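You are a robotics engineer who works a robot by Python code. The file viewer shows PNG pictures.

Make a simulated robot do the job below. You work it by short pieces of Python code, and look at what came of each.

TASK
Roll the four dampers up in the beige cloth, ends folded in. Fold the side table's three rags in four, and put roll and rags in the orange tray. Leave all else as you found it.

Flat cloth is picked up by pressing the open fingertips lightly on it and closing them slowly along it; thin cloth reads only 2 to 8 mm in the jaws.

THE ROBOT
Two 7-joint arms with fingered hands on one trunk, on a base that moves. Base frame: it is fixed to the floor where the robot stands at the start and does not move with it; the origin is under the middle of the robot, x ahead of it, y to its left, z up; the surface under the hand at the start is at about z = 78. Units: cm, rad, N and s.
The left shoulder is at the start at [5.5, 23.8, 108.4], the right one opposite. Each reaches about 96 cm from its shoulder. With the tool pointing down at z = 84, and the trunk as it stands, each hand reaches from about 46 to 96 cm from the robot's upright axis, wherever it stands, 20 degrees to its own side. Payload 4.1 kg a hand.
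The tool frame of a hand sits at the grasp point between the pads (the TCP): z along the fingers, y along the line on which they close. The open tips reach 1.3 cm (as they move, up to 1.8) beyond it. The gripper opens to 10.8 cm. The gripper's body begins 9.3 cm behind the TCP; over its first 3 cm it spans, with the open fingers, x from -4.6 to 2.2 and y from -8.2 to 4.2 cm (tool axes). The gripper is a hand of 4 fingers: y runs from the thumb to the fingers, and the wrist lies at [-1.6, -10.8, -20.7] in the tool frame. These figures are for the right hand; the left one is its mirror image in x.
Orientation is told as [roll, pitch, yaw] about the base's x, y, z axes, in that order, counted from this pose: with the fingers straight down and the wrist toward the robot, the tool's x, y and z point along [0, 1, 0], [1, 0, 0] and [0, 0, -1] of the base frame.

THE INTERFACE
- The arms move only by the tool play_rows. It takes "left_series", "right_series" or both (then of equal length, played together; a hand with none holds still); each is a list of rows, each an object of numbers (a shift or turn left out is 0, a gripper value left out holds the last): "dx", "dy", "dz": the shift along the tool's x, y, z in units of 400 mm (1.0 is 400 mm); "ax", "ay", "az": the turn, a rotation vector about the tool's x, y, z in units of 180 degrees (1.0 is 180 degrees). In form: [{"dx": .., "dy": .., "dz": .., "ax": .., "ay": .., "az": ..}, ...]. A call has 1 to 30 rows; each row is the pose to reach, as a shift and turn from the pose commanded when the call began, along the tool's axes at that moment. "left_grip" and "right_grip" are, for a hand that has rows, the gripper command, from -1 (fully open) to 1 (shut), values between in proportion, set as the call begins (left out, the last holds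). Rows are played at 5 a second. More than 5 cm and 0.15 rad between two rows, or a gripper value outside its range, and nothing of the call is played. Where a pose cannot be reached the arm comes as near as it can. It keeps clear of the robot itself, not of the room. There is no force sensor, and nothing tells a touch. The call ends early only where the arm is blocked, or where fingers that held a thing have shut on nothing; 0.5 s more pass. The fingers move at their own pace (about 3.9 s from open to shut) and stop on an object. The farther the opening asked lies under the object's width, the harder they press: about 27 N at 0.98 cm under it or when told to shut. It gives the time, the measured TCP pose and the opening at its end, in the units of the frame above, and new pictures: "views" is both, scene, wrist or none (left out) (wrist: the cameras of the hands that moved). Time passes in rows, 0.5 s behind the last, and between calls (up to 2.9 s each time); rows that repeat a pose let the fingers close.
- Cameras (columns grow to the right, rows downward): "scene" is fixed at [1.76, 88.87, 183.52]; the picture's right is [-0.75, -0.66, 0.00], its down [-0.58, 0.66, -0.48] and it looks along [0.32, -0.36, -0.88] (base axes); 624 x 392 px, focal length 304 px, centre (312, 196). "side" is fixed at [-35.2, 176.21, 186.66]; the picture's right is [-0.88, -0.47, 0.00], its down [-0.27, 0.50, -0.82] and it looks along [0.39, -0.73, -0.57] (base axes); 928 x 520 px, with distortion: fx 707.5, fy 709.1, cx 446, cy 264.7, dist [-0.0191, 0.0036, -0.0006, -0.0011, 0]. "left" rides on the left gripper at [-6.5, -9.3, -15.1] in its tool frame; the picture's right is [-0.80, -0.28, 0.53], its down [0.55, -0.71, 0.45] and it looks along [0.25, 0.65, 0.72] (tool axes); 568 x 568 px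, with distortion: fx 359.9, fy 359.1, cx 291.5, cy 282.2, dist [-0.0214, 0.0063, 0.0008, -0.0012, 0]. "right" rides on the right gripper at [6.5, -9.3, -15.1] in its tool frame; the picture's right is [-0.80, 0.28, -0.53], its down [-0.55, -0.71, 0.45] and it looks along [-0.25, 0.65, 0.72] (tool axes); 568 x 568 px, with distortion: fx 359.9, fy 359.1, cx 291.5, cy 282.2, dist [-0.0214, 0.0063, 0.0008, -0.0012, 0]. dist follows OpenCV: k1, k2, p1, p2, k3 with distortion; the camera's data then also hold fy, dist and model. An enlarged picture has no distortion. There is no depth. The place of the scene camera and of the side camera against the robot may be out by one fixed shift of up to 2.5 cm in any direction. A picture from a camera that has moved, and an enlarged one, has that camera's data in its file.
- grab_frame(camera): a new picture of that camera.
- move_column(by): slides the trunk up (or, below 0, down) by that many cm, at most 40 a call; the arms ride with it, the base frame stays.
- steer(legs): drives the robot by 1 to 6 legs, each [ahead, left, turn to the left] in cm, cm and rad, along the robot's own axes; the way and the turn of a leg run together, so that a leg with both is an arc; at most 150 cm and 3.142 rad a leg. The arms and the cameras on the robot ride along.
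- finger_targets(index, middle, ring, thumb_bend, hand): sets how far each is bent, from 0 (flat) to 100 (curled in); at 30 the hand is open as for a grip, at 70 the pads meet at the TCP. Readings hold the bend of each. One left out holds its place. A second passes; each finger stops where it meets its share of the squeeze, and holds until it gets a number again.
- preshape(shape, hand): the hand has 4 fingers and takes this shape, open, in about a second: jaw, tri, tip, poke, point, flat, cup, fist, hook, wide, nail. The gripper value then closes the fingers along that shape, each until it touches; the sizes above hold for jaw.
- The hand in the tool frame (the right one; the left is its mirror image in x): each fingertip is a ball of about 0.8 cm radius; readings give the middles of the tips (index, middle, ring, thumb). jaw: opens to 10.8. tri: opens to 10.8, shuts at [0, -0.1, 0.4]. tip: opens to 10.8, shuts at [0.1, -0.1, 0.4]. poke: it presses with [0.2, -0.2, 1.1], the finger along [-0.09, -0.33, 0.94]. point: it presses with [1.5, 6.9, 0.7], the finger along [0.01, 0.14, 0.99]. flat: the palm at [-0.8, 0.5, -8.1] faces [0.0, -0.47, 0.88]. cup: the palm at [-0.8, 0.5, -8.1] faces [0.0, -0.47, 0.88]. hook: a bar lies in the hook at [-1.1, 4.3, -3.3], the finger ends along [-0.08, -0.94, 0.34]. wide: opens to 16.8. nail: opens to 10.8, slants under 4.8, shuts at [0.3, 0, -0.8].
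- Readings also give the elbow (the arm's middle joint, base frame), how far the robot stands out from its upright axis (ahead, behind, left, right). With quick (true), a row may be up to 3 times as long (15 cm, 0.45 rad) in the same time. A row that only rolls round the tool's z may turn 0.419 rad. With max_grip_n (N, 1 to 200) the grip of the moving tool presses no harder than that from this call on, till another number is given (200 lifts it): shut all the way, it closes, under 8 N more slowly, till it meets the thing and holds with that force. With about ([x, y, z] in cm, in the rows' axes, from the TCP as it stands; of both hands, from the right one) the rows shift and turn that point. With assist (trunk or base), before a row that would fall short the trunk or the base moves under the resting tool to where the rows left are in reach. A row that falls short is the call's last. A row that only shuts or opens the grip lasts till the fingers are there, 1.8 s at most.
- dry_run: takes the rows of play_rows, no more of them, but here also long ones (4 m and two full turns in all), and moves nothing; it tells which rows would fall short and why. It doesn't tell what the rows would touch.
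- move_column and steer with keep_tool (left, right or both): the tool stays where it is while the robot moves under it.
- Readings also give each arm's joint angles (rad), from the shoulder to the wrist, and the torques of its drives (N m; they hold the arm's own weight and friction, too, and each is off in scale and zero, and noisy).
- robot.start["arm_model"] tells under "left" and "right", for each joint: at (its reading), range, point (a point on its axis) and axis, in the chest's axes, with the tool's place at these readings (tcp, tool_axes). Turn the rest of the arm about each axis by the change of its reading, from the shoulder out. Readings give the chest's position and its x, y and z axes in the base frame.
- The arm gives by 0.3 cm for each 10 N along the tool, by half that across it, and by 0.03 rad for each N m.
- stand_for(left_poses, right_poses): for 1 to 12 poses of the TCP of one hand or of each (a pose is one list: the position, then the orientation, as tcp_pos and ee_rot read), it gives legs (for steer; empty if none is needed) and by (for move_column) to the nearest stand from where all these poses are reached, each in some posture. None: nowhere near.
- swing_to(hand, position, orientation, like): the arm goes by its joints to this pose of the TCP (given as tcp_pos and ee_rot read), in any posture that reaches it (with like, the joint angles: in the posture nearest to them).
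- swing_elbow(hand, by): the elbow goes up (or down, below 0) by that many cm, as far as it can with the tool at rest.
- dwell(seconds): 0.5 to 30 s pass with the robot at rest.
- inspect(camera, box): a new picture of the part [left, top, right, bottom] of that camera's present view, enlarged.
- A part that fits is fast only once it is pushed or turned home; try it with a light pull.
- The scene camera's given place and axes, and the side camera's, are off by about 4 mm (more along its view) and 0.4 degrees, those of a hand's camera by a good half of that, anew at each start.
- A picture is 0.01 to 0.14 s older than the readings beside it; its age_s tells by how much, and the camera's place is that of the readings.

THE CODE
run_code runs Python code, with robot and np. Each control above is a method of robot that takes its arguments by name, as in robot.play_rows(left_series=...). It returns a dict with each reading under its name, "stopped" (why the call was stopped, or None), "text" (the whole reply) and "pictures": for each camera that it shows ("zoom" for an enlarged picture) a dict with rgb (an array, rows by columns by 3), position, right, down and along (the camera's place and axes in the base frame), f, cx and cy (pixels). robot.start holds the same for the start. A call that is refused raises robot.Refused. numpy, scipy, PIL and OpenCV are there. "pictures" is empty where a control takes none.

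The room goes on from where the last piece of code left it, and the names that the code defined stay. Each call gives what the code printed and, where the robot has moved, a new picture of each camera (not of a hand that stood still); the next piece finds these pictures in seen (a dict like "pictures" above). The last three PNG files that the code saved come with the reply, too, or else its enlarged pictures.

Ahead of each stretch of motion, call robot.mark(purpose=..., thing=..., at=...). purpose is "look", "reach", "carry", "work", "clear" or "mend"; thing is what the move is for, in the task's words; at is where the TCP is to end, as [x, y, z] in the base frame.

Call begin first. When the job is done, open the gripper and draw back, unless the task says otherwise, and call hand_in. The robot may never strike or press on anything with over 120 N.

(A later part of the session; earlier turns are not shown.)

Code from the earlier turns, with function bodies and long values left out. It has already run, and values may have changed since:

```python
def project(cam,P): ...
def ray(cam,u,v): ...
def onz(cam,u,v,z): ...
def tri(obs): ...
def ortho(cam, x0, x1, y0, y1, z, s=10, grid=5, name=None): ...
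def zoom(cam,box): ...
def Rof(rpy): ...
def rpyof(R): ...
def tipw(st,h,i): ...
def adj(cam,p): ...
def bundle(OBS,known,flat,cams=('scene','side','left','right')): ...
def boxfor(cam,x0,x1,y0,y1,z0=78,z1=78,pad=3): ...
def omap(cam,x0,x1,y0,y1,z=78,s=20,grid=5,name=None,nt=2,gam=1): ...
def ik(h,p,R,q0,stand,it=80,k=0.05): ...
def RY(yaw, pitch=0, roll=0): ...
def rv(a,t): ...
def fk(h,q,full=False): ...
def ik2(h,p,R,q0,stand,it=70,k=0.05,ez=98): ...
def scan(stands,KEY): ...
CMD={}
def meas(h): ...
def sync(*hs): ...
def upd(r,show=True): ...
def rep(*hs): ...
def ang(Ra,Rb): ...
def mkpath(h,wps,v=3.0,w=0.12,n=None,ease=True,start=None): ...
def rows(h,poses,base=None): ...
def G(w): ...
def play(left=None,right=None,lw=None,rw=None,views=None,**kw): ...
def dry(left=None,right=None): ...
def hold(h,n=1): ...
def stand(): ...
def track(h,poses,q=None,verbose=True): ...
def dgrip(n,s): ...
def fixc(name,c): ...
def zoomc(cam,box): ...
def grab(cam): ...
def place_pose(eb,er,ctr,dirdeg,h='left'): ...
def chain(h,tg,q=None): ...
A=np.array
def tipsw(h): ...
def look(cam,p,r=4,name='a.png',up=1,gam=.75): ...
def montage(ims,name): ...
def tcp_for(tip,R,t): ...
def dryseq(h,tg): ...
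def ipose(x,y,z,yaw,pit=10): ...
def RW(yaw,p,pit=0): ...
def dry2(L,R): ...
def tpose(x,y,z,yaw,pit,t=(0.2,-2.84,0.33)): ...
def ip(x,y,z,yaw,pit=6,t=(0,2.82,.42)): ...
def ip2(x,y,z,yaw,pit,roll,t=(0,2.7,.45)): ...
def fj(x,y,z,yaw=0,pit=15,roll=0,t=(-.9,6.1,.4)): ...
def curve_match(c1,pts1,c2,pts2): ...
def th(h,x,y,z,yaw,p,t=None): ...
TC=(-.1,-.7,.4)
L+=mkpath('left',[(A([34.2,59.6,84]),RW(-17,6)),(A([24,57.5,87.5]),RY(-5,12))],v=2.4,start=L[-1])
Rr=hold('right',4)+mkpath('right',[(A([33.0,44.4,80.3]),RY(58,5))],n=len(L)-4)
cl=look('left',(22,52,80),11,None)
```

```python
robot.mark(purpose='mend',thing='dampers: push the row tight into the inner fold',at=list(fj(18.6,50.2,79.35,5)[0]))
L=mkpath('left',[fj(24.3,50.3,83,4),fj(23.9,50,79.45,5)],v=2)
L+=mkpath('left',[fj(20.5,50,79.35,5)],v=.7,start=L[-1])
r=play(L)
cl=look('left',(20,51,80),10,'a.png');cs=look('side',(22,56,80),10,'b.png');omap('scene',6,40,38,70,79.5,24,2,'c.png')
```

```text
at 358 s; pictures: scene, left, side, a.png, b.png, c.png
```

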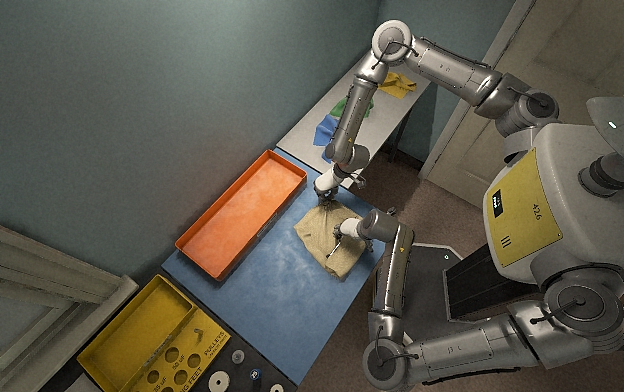

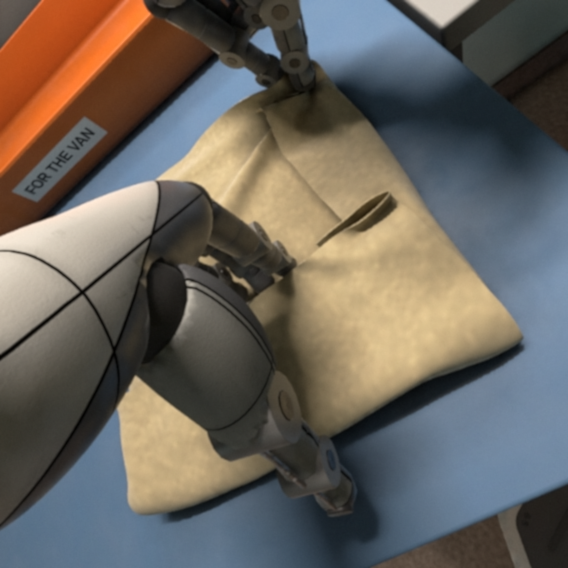

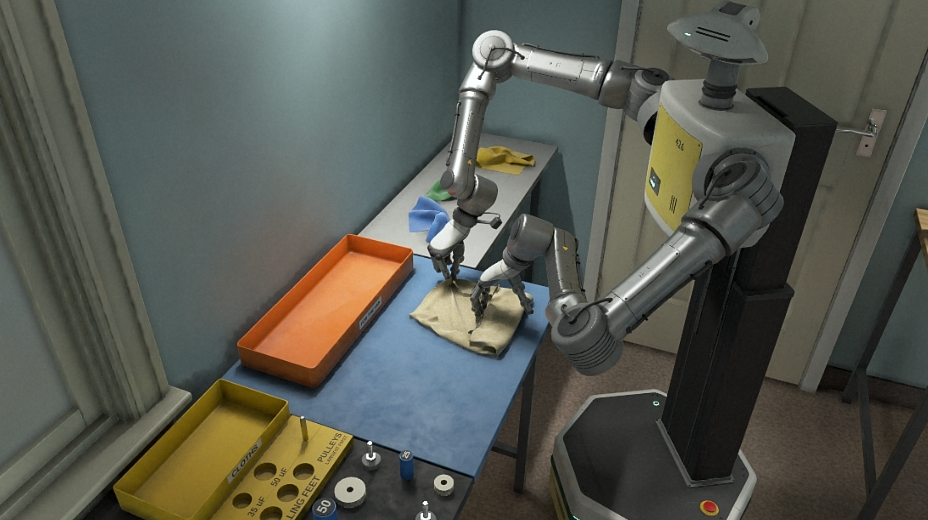

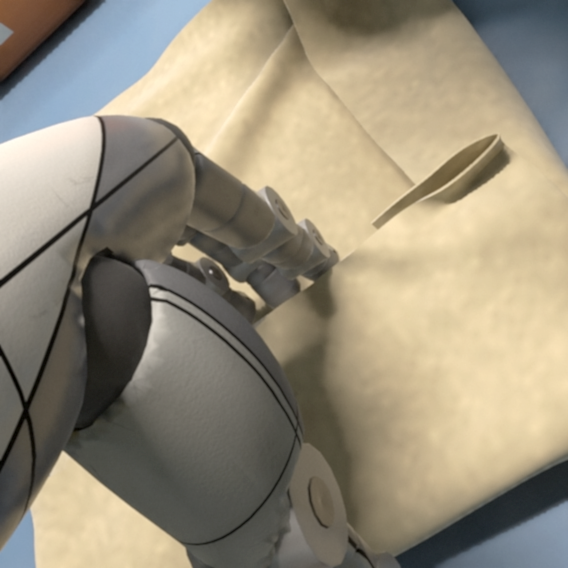

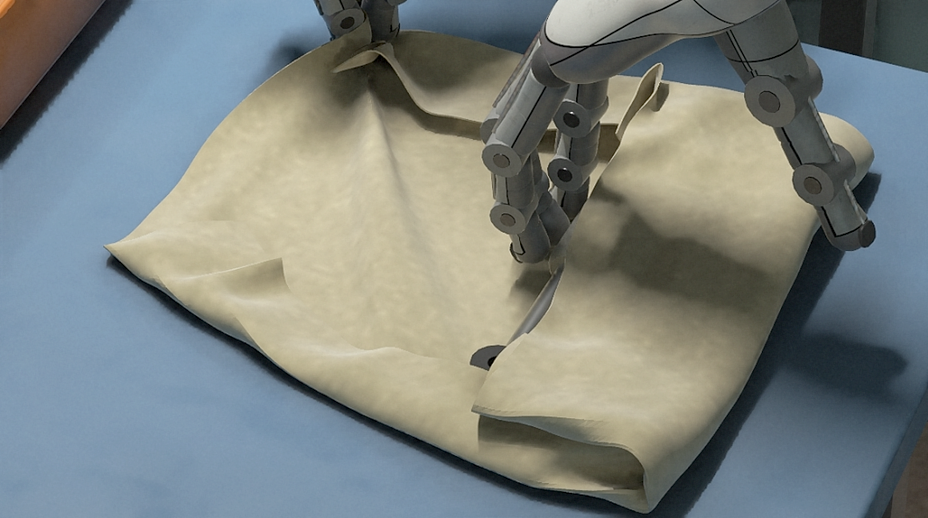

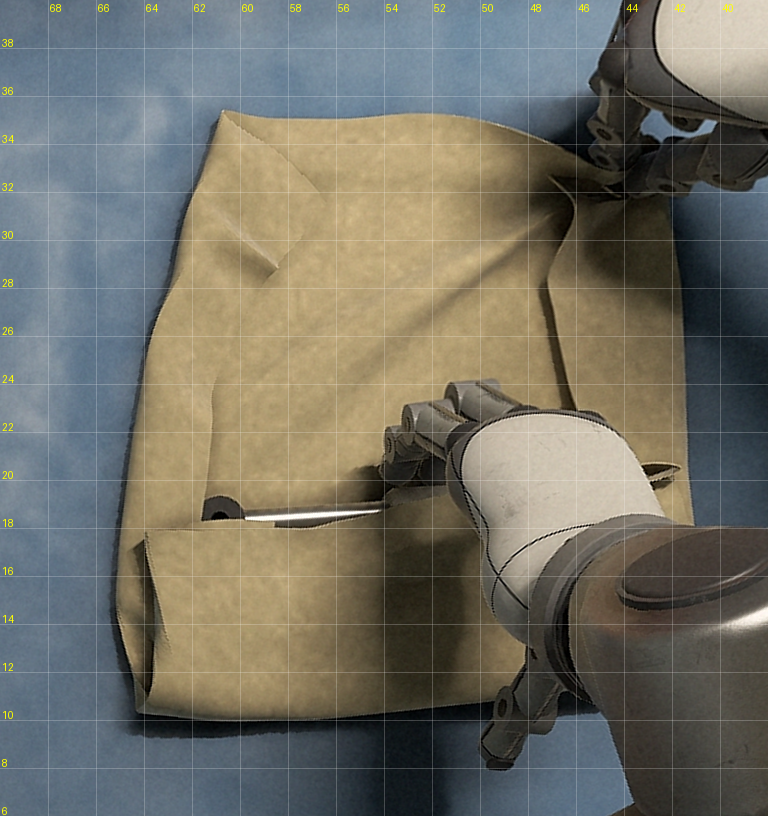

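```python
L=mkpath('left',[fj(18.3,50,79.35,3)],v=.6)
r=play(L)
cl=look('left',(16,51,80),10,'a.png');cs=look('side',(19,58,80),8,'b.png');omap('scene',4,40,38,70,79.5,24,2,'c.png')
```

```text
at 360 s; pictures: scene, left, side, a.png, b.png, c.png
```

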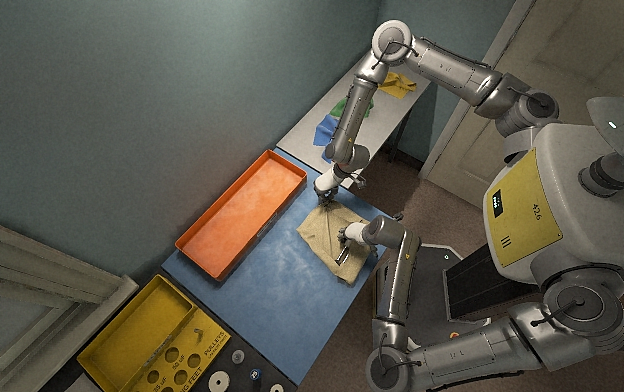

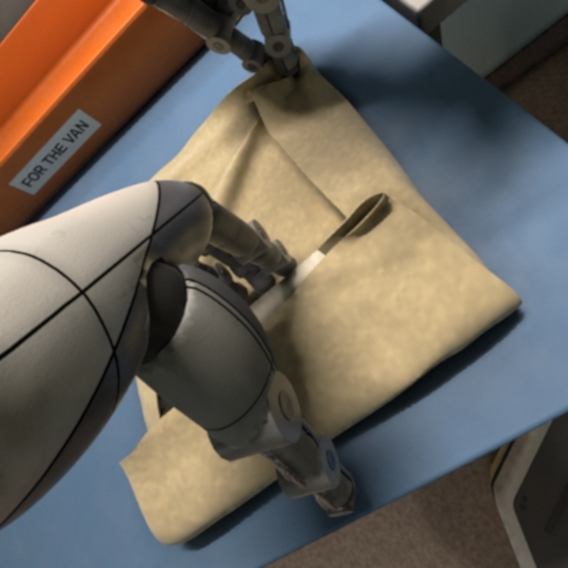

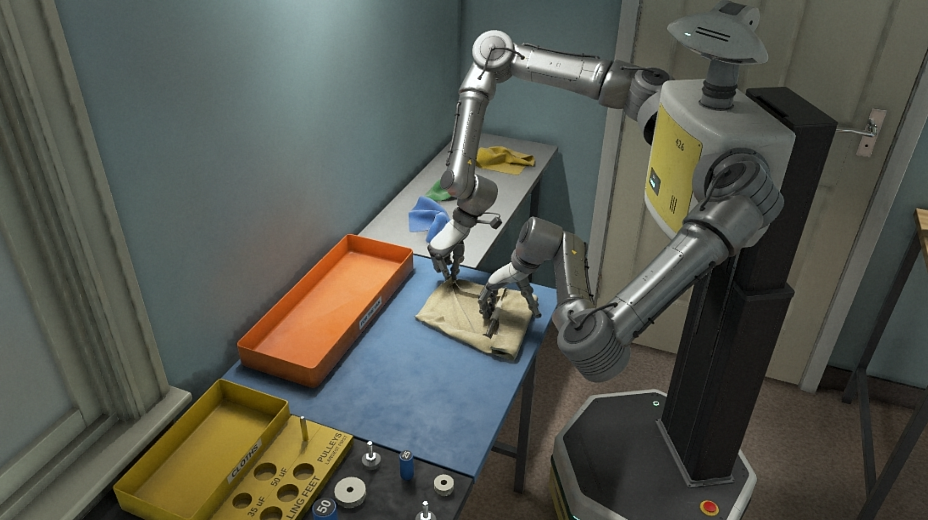

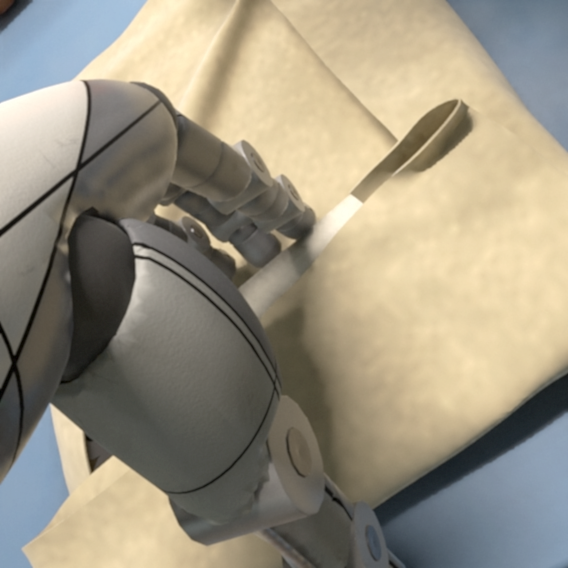

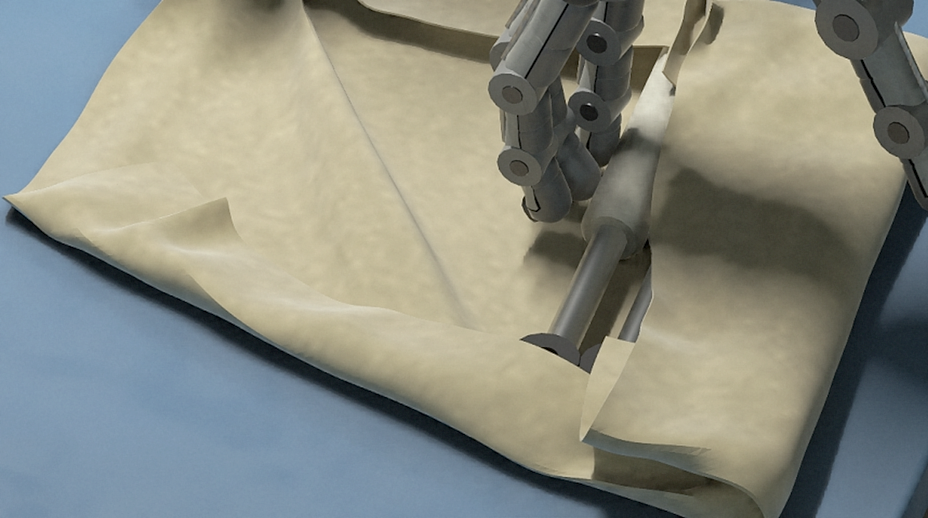

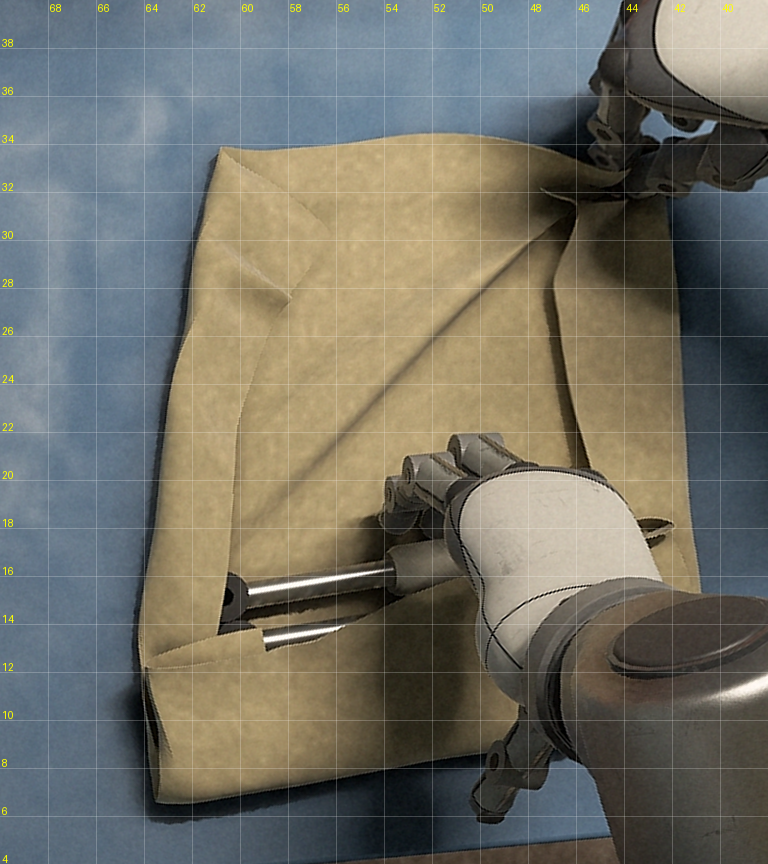

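```python
L=mkpath('left',[fj(19.4,49.3,79.4,0),fj(19.3,47.5,79.4,-6)],n=5)
L+=mkpath('left',[fj(17.75,47.5,79.35,-6)],n=4,start=L[-1])
r=play(L)
cs=look('side',(19,56,80),9,'b.png');omap('scene',4,40,38,70,79.5,24,2,'c.png')
```

```text
at 362 s; pictures: scene, left, side, b.png, c.png
```

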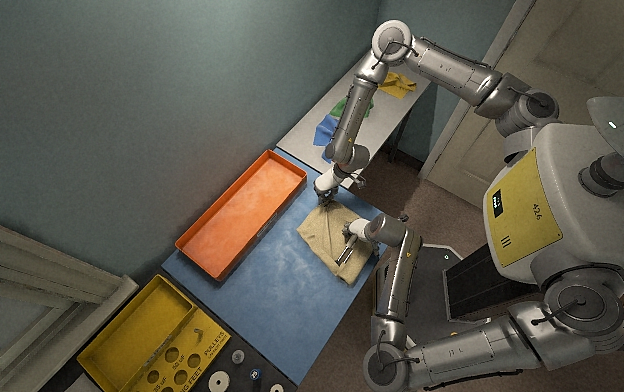

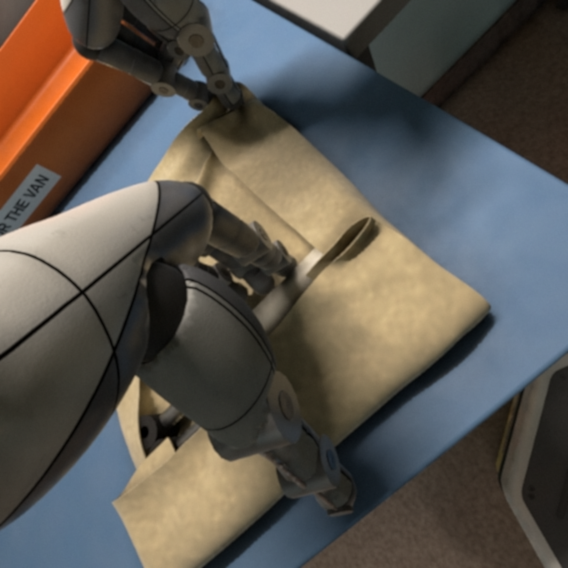

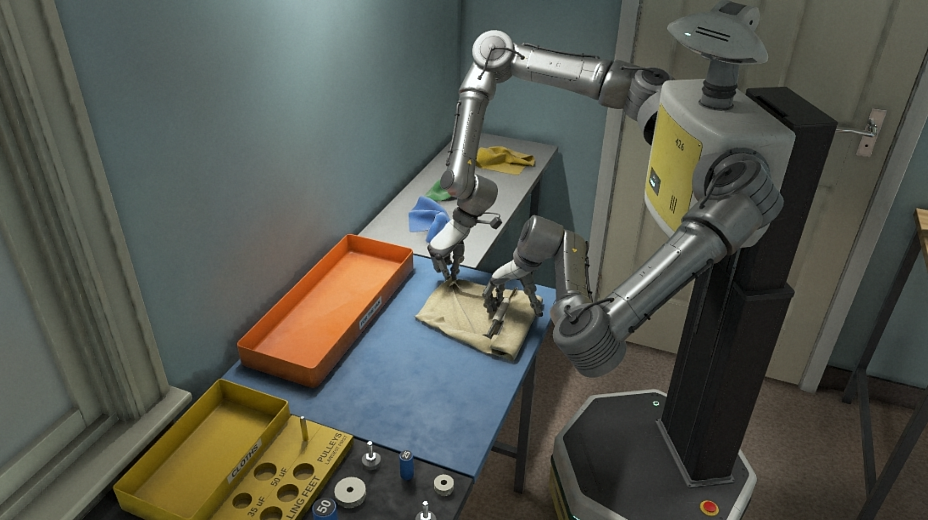

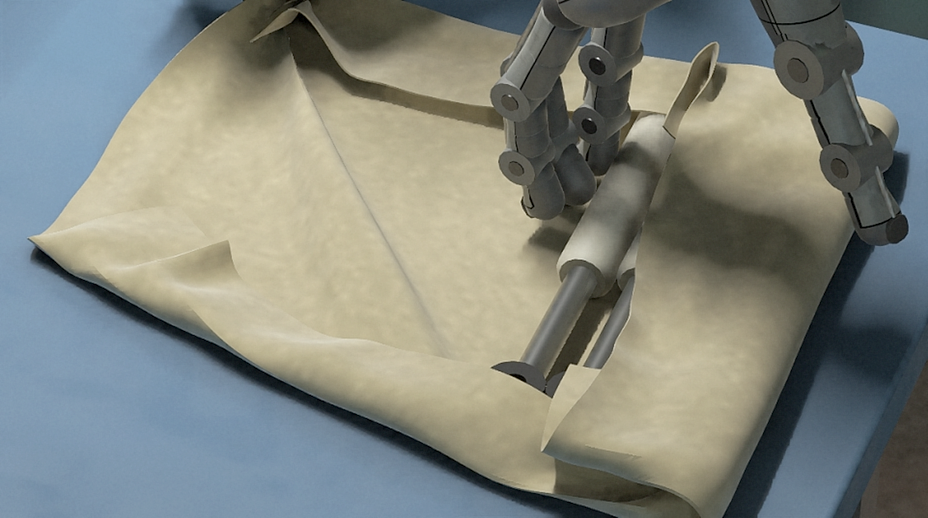

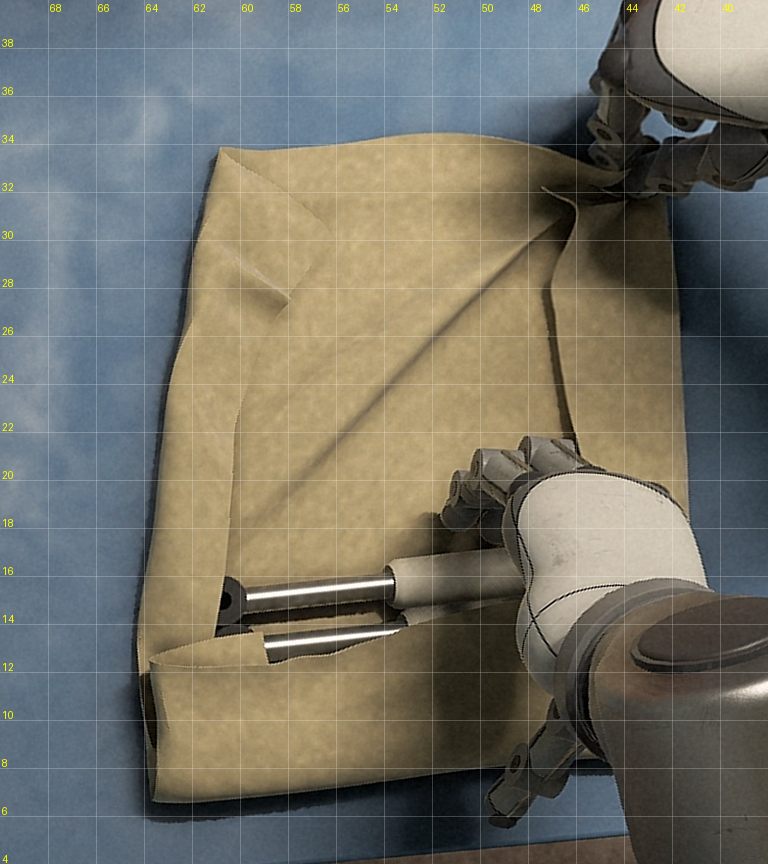

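```python
robot.mark(purpose='work',thing='beige cloth: draw the left end fold farther in',at=list(ip(17.3,61.3,79.2,-90,22,t=(0,2.5,.45))[0]))
L=mkpath('left',[fj(18.8,47.8,80.3,-6),fj(20,50,85,-10,12),(A([16,56,87.5]),RY(-25,12))],v=2.5)
r=play(L)
upd(robot.preshape(shape='tip',hand='left'))
T3=(0,2.55,.48)
L=mkpath('left',[(A([17.3,60,86]),RY(-65,18)),ip(17.35,58.2,82.5,-90,22,t=T3),ip(17.35,58.2,79.2,-90,22,t=T3)],v=2.2)
L+=mkpath('left',[ip(17.35,61.4,79.2,-90,22,t=T3)],v=.8,start=L[-1])
r=play(L,lw=3.4)
rep('left');print(tipsw('left'))
cl=look('left',(16,61,79.5),6,'b.png');cs=look('side',(16,61,79.5),5,'a.png')
```

```text
left [17.38 63.47 80.53] cmd [17.35 63.58 80.6 ] rpy [  0.    22.   -90.01] w 3.35 elb [-9.7, 81.6, 115.3] 
   tips [[0.03, 2.57, 0.39], [0.86, -0.36, -5.03], [2.72, -0.78, -6.04], [0.21, -2.54, 0.28]] 
   q [1.229, 0.642, -1.51, 1.791, 1.482, -1.103, -0.833] tq [23.26, 4.91, 7.06, 2.42, -1.08, 0.05, 0.05]
[array([17.41, 61.23, 79.21]), array([17.59, 65.93, 81.22])]
at 370 s; pictures: scene, left, side, b.png, a.png
```

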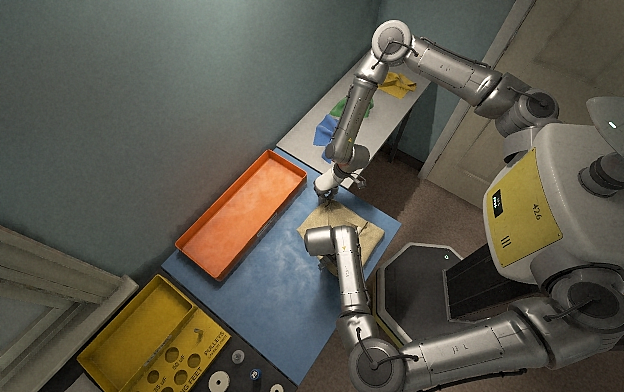

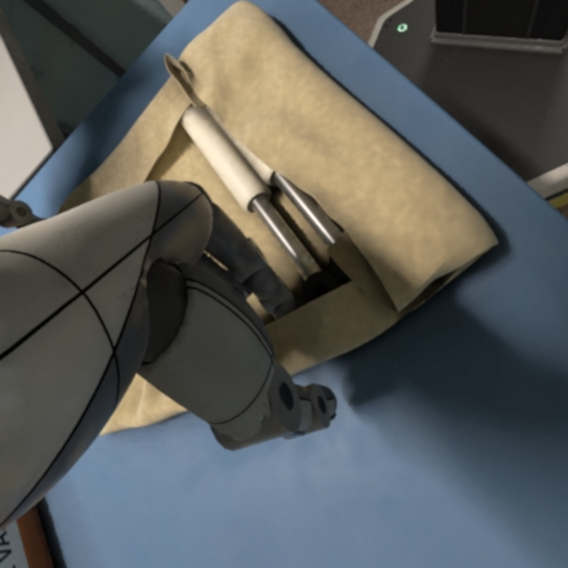

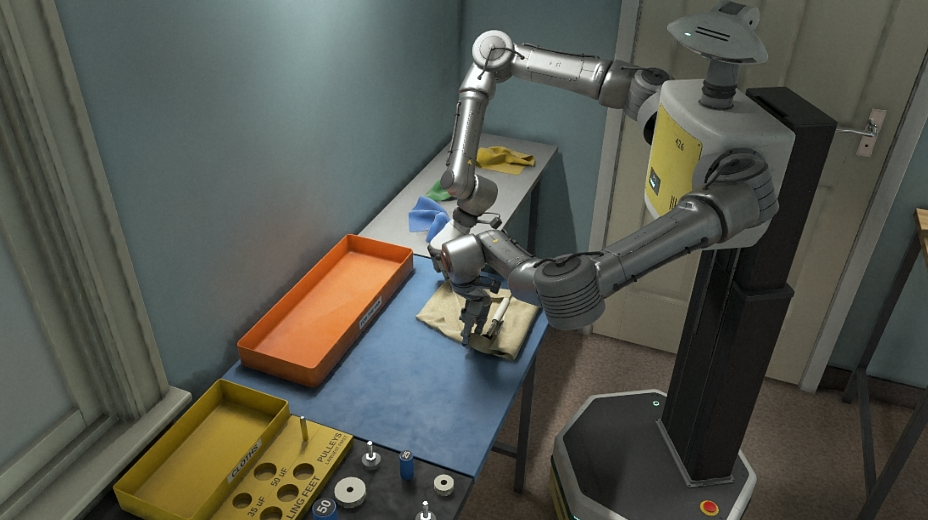

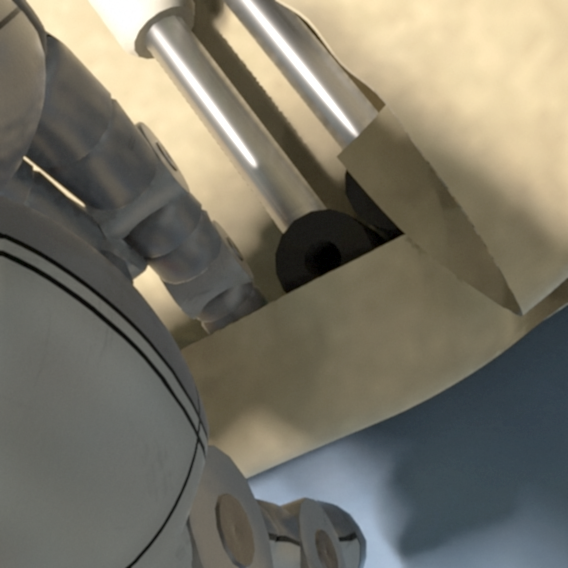

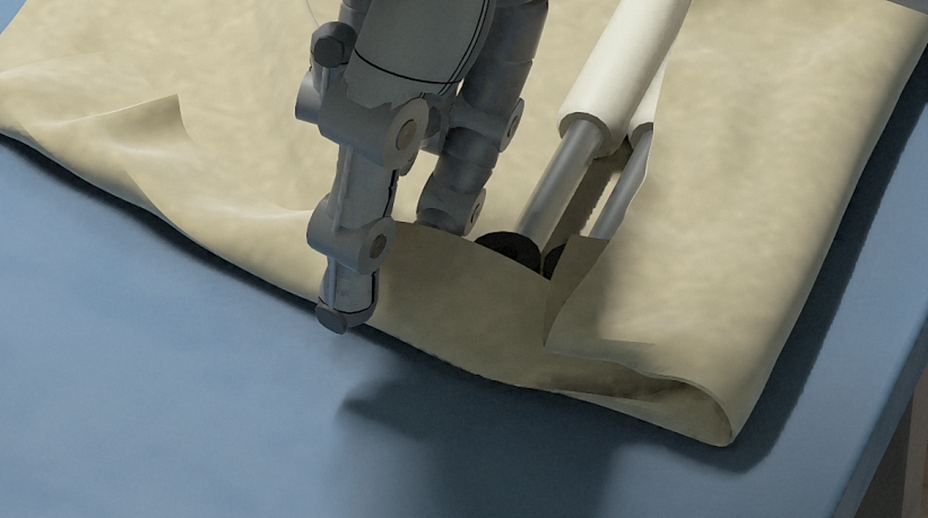

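```python
import inspect as _ins
rep('left'); rep('right')
c1=look('side',(20,55,79),22,'a.png')
c2=look('left',(17,60,79),12,'b.png')
c3=look('scene',(20,55,79),22,'c.png',up=2)
```

```text
left [17.38 63.47 80.53] cmd [17.35 63.58 80.6 ] rpy [  0.    22.   -90.01] w 3.35 elb [-9.7, 81.6, 115.3] 
   tips [[0.03, 2.57, 0.39], [0.86, -0.36, -5.03], [2.72, -0.78, -6.04], [0.21, -2.54, 0.28]] 
   q [1.229, 0.642, -1.51, 1.791, 1.482, -1.103, -0.833] tq [23.26, 4.91, 7.06, 2.42, -1.08, 0.05, 0.05]
right [33.   44.19 80.11] cmd [33.  44.4 80.3] rpy [ 0.17  4.98 57.93] w 0.0 elb [34.5, 17.0, 129.3] 
   tips [[0.15, 0.52, 0.45], [-0.91, -0.32, -6.38], [-2.69, -0.4, -7.14], [0.1, -0.81, 0.46]] 
   q [1.585, 0.883, -2.121, 1.812, -2.45, 0.51, -1.625] tq [22.39, 7.48, 7.91, 0.47, 0.15, 0.08, -0.34]
at 370 s; pictures: a.png, b.png, c.png
```

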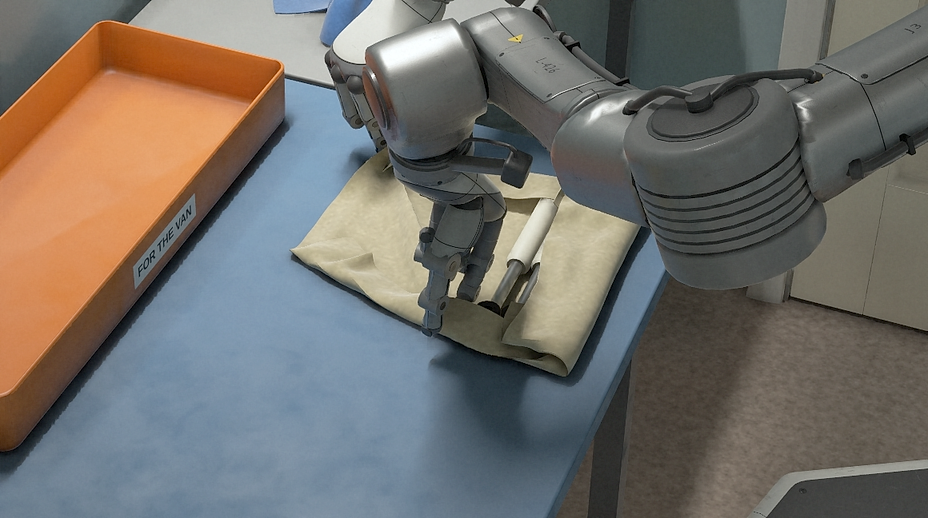

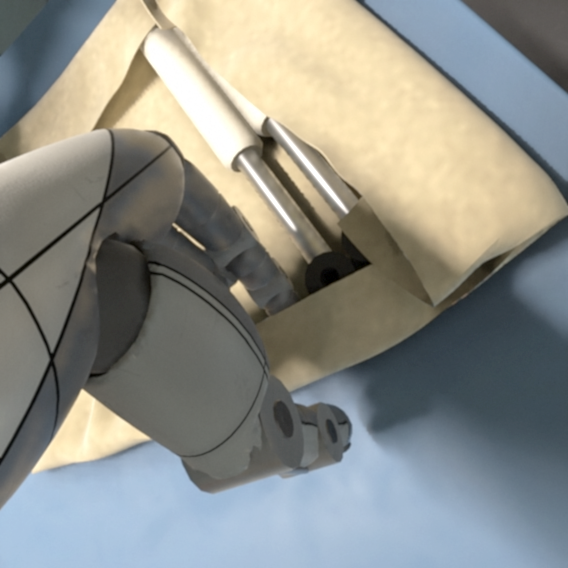

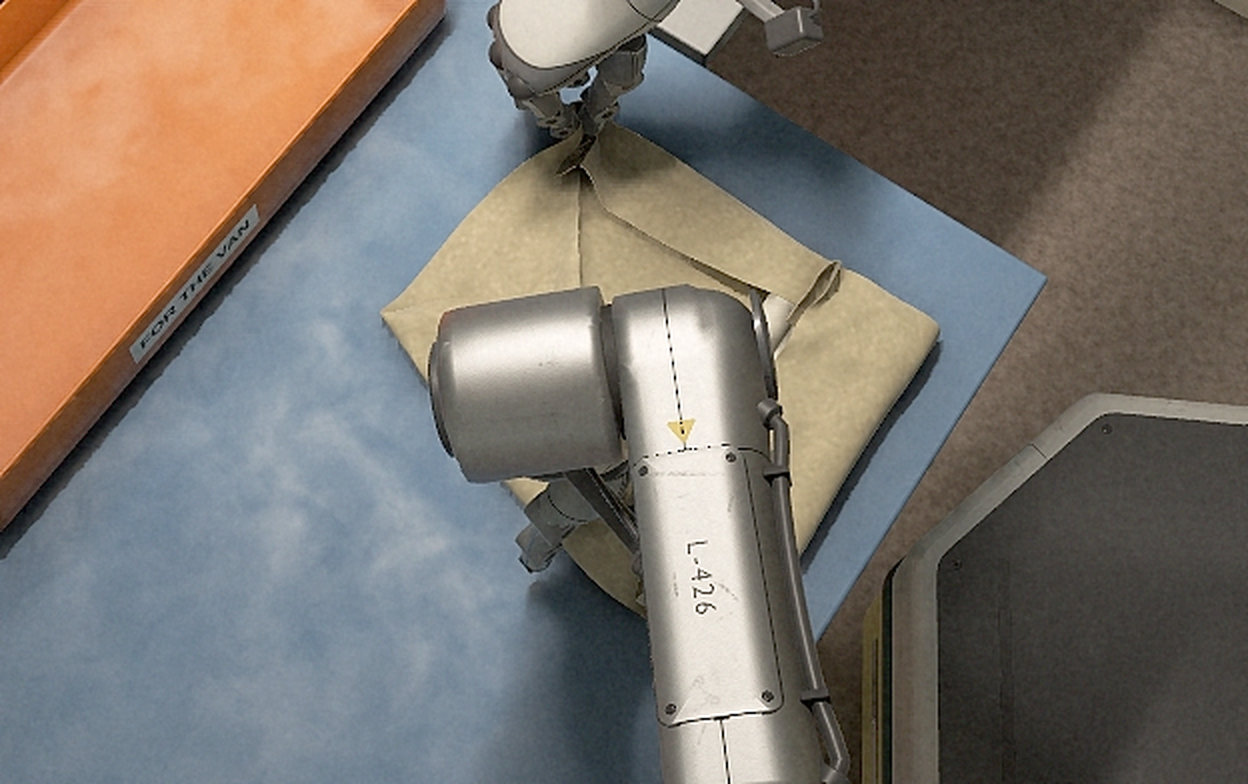

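```python
robot.mark(purpose='work',thing='left end of the beige cloth, folded in',at=[17.4,61.6,80.5])
e=ip(17.4,61.2,79.8,-90,22,t=(-.16,.42,.48))
print(e[0])
L=mkpath('left',[e],n=7,ease=False)+[e]*2
r=play(L,lw=0,max_grip_n=15)
rep('left');print(tipsw('left'))
c1=look('side',(17,60,79),10,'a.png')
c2=look('left',(17,60,79),9,'b.png')
```

```text
[17.56 61.41 80.4 ]
left [17.56 61.32 80.3 ] cmd [17.56 61.41 80.4 ] rpy [  0.    22.   -90.01] w 0.0 elb [-8.8, 80.8, 114.8] 
   tips [[-0.18, 0.5, 0.48], [0.9, -0.34, -5.64], [2.63, -0.69, -6.46], [-0.09, -0.84, 0.56]] 
   q [1.227, 0.607, -1.515, 1.803, 1.454, -1.105, -0.78] tq [22.45, 4.97, 7.4, 1.85, -0.87, 0.37, 0.01]
[array([17.38, 61.04, 79.67]), array([17.47, 62.31, 80.1 ])]
at 373 s; pictures: scene, left, side, a.png, b.png
```

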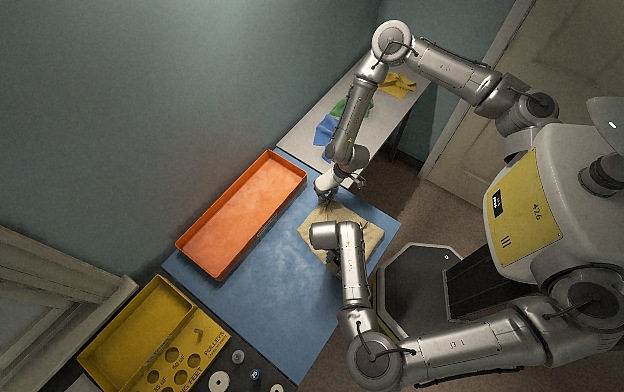

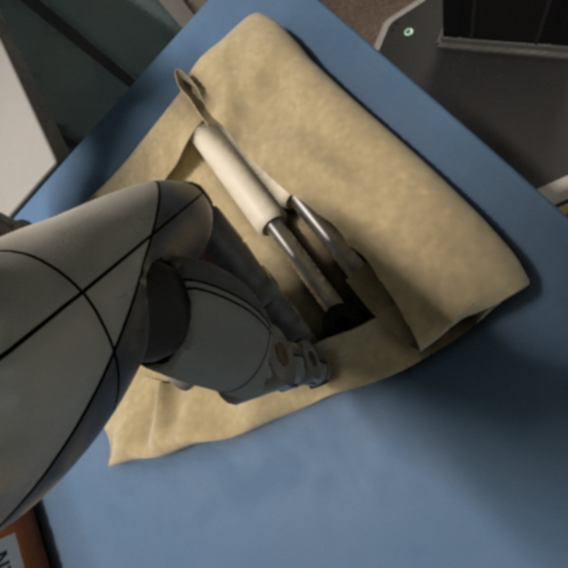

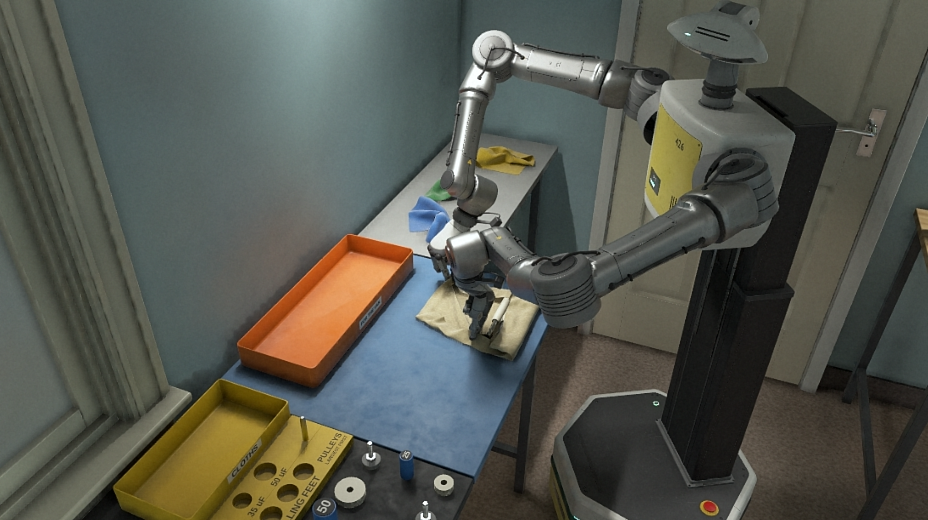

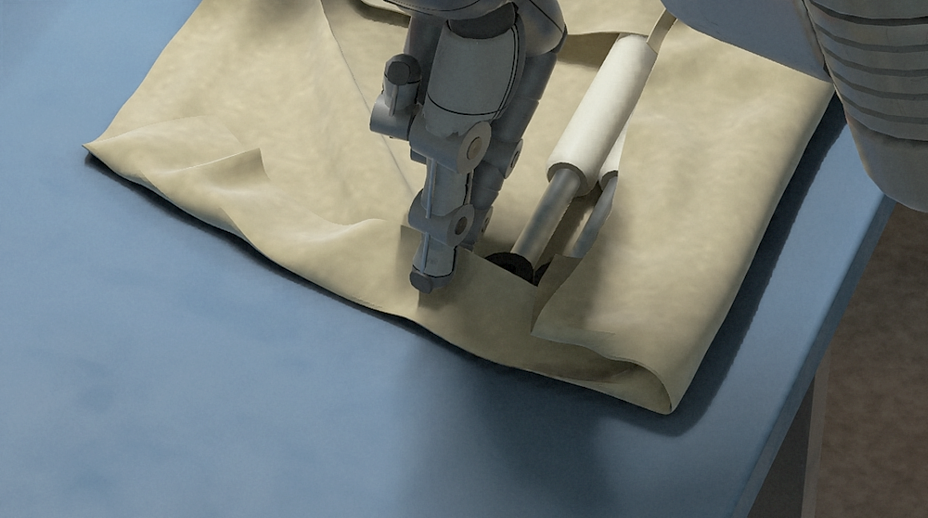

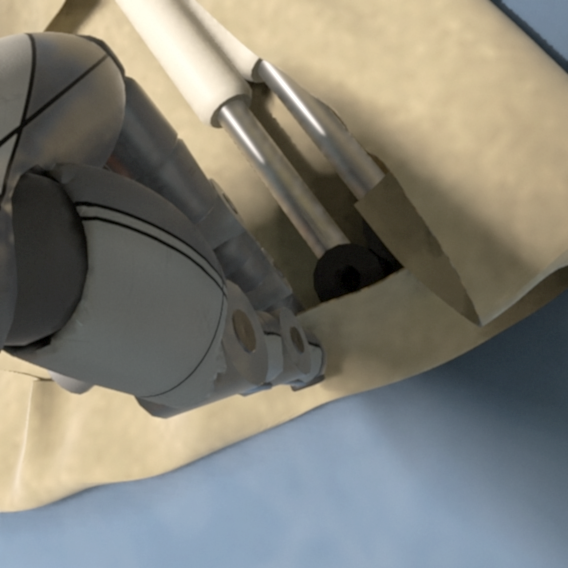

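```python
p,R=CMD['left']
L=mkpath('left',[(p+[0.1,-1.3,0.35],R),(p+[0.2,-2.7,0.2],R)],n=7)
r=play(L)
c1=look('side',(17,58,79),12,'a.png')
c2=look('left',(16,58,79),10,'b.png')
c3=look('right',(18,52,79),14,'c.png')
```

```text
at 378 s; pictures: scene, left, side, a.png, b.png, c.png
```

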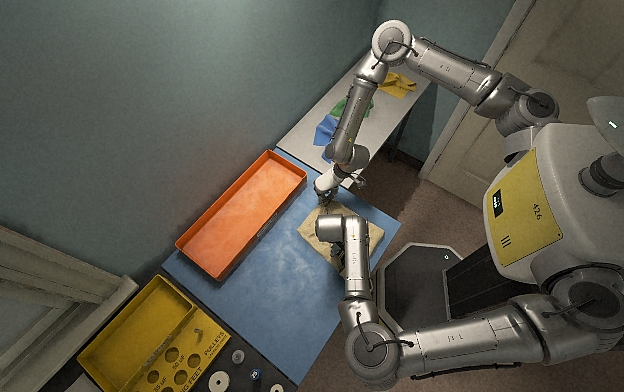

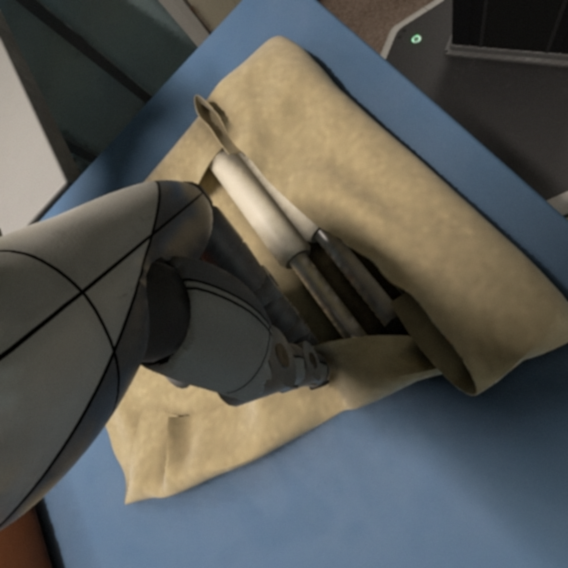

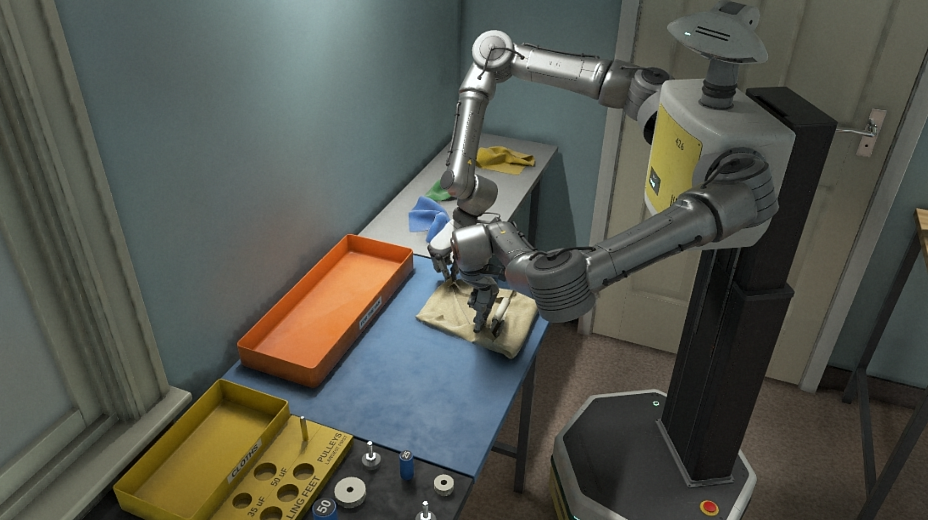

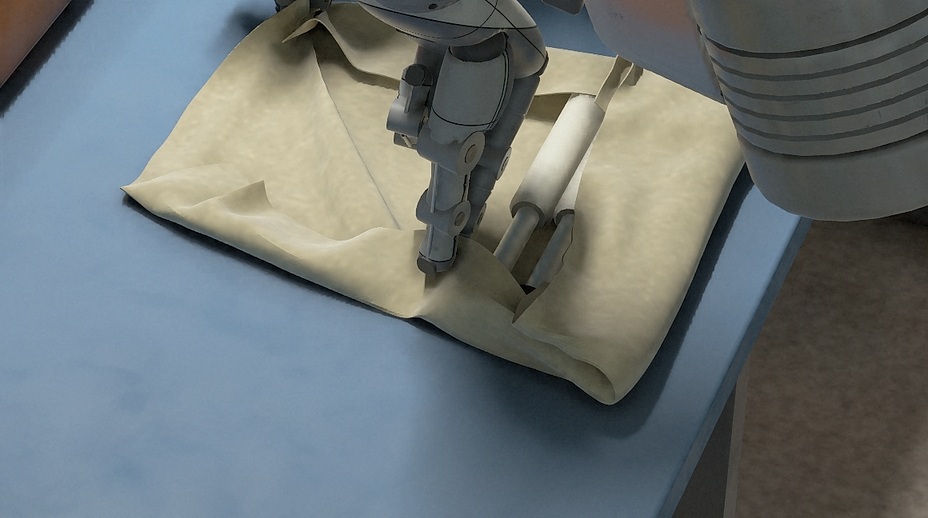

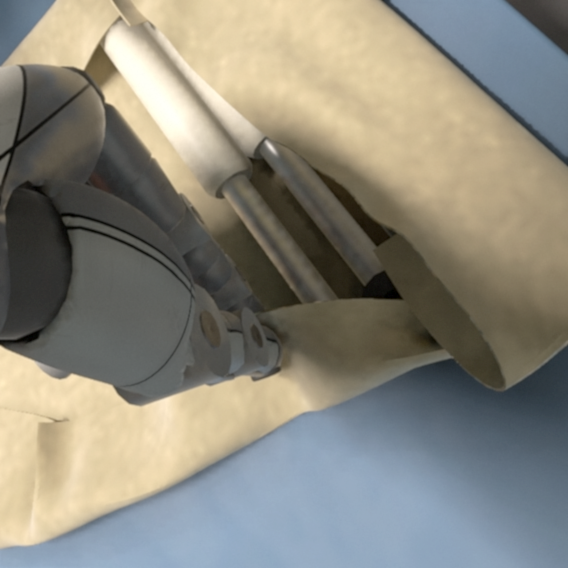

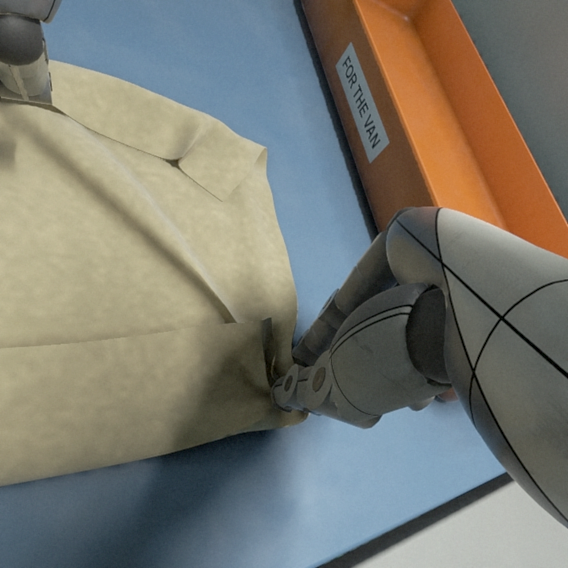

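```python
im=omap('side',2,40,36,68,z=78.5,s=26,grid=2,name='a.png')
cR=look('right',(30,58,78.5),7,'b.png')
cS=look('side',(30,58,78.5),7,'c.png')
```

```text
at 378 s; pictures: a.png, b.png, c.png
```

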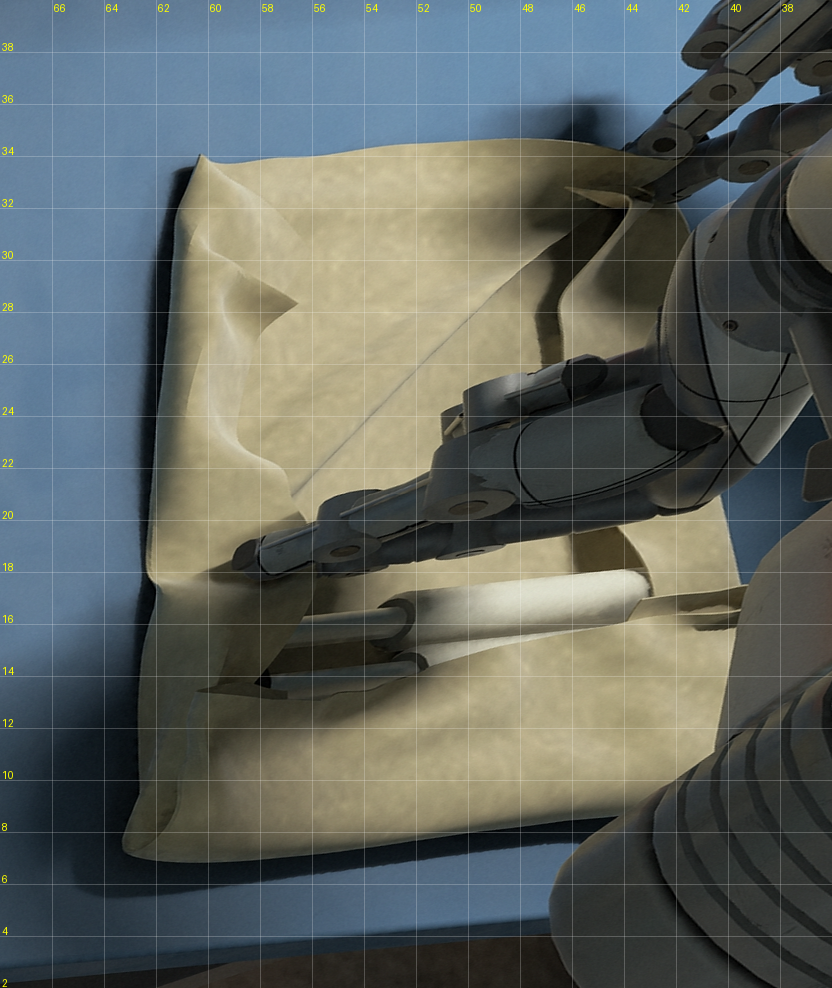

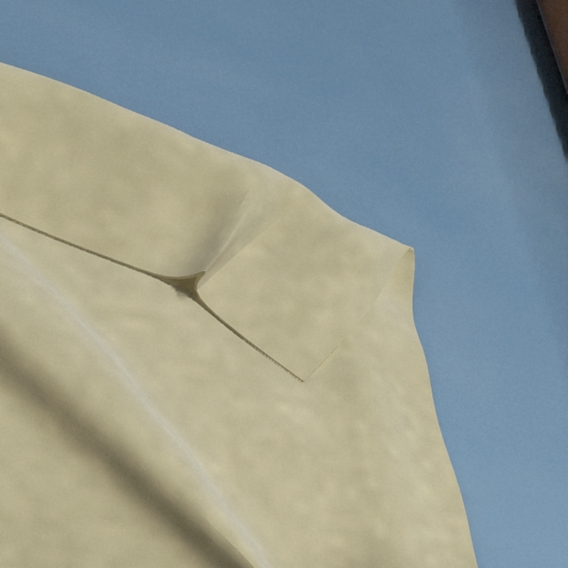

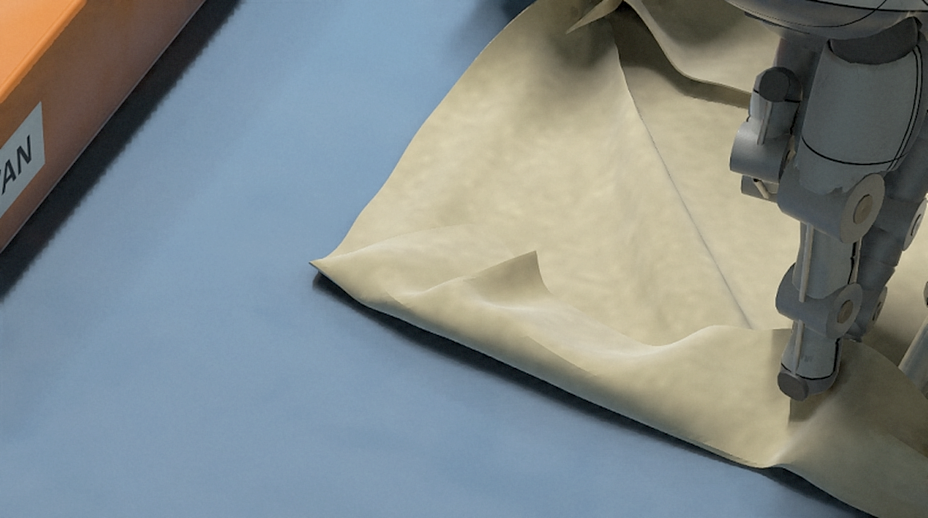

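```python
robot.mark(purpose='clear',thing='left end fold of the beige cloth',at=[17.9,56.4,81])
p,R=CMD['left']
L=mkpath('left',[(p+[0.1,-2.3,0.35],R)],n=8,ease=False)
r=play(L,lw=3.3)
robot.mark(purpose='reach',thing='left corner of the beige cloth tail',at=[30.4,59.5,81])
p,R=CMD['left']
L=mkpath('left',[(p+[0.3,-1.0,2.0],R),((21,56.5,85.5),RY(-72,14)),((28.5,59,84),RY(-25,2)),((30.4,59.45,80.6),RY(-13,0))],v=2.2,w=.11)
Rr=mkpath('right',[((33.0,44.4,80.3),RY(32,5))],n=len(L))
print(len(L)); print(dry2(L,Rr))
r=play(L,Rr)
rep('left');print(tipsw('left'))
c1=look('side',(24,56,79),14,'a.png')
c2=look('left',(30,59.5,78.5),7,'b.png')
c3=look('right',(30,58,79),8,'c.png')
```

```text
17
every row is in reach
left [30.42 59.41 80.48] cmd [30.4  59.45 80.6 ] rpy [  0.     0.   -13.12] w 3.3 elb [-11.1, 77.3, 104.5] 
   tips [[0.0, 2.5, 0.34], [0.92, -0.45, -5.06], [2.71, -0.79, -6.0], [0.09, -2.52, 0.3]] 
   q [0.951, 0.487, -1.272, 1.642, 0.689, -0.895, 0.604] tq [21.6, 3.73, 7.57, 5.75, -1.69, 0.8, -0.01]
[array([32.85, 58.84, 80.14]), array([27.99, 60.07, 80.18])]
at 384 s; pictures: scene, right, left, side, a.png, b.png, c.png
```

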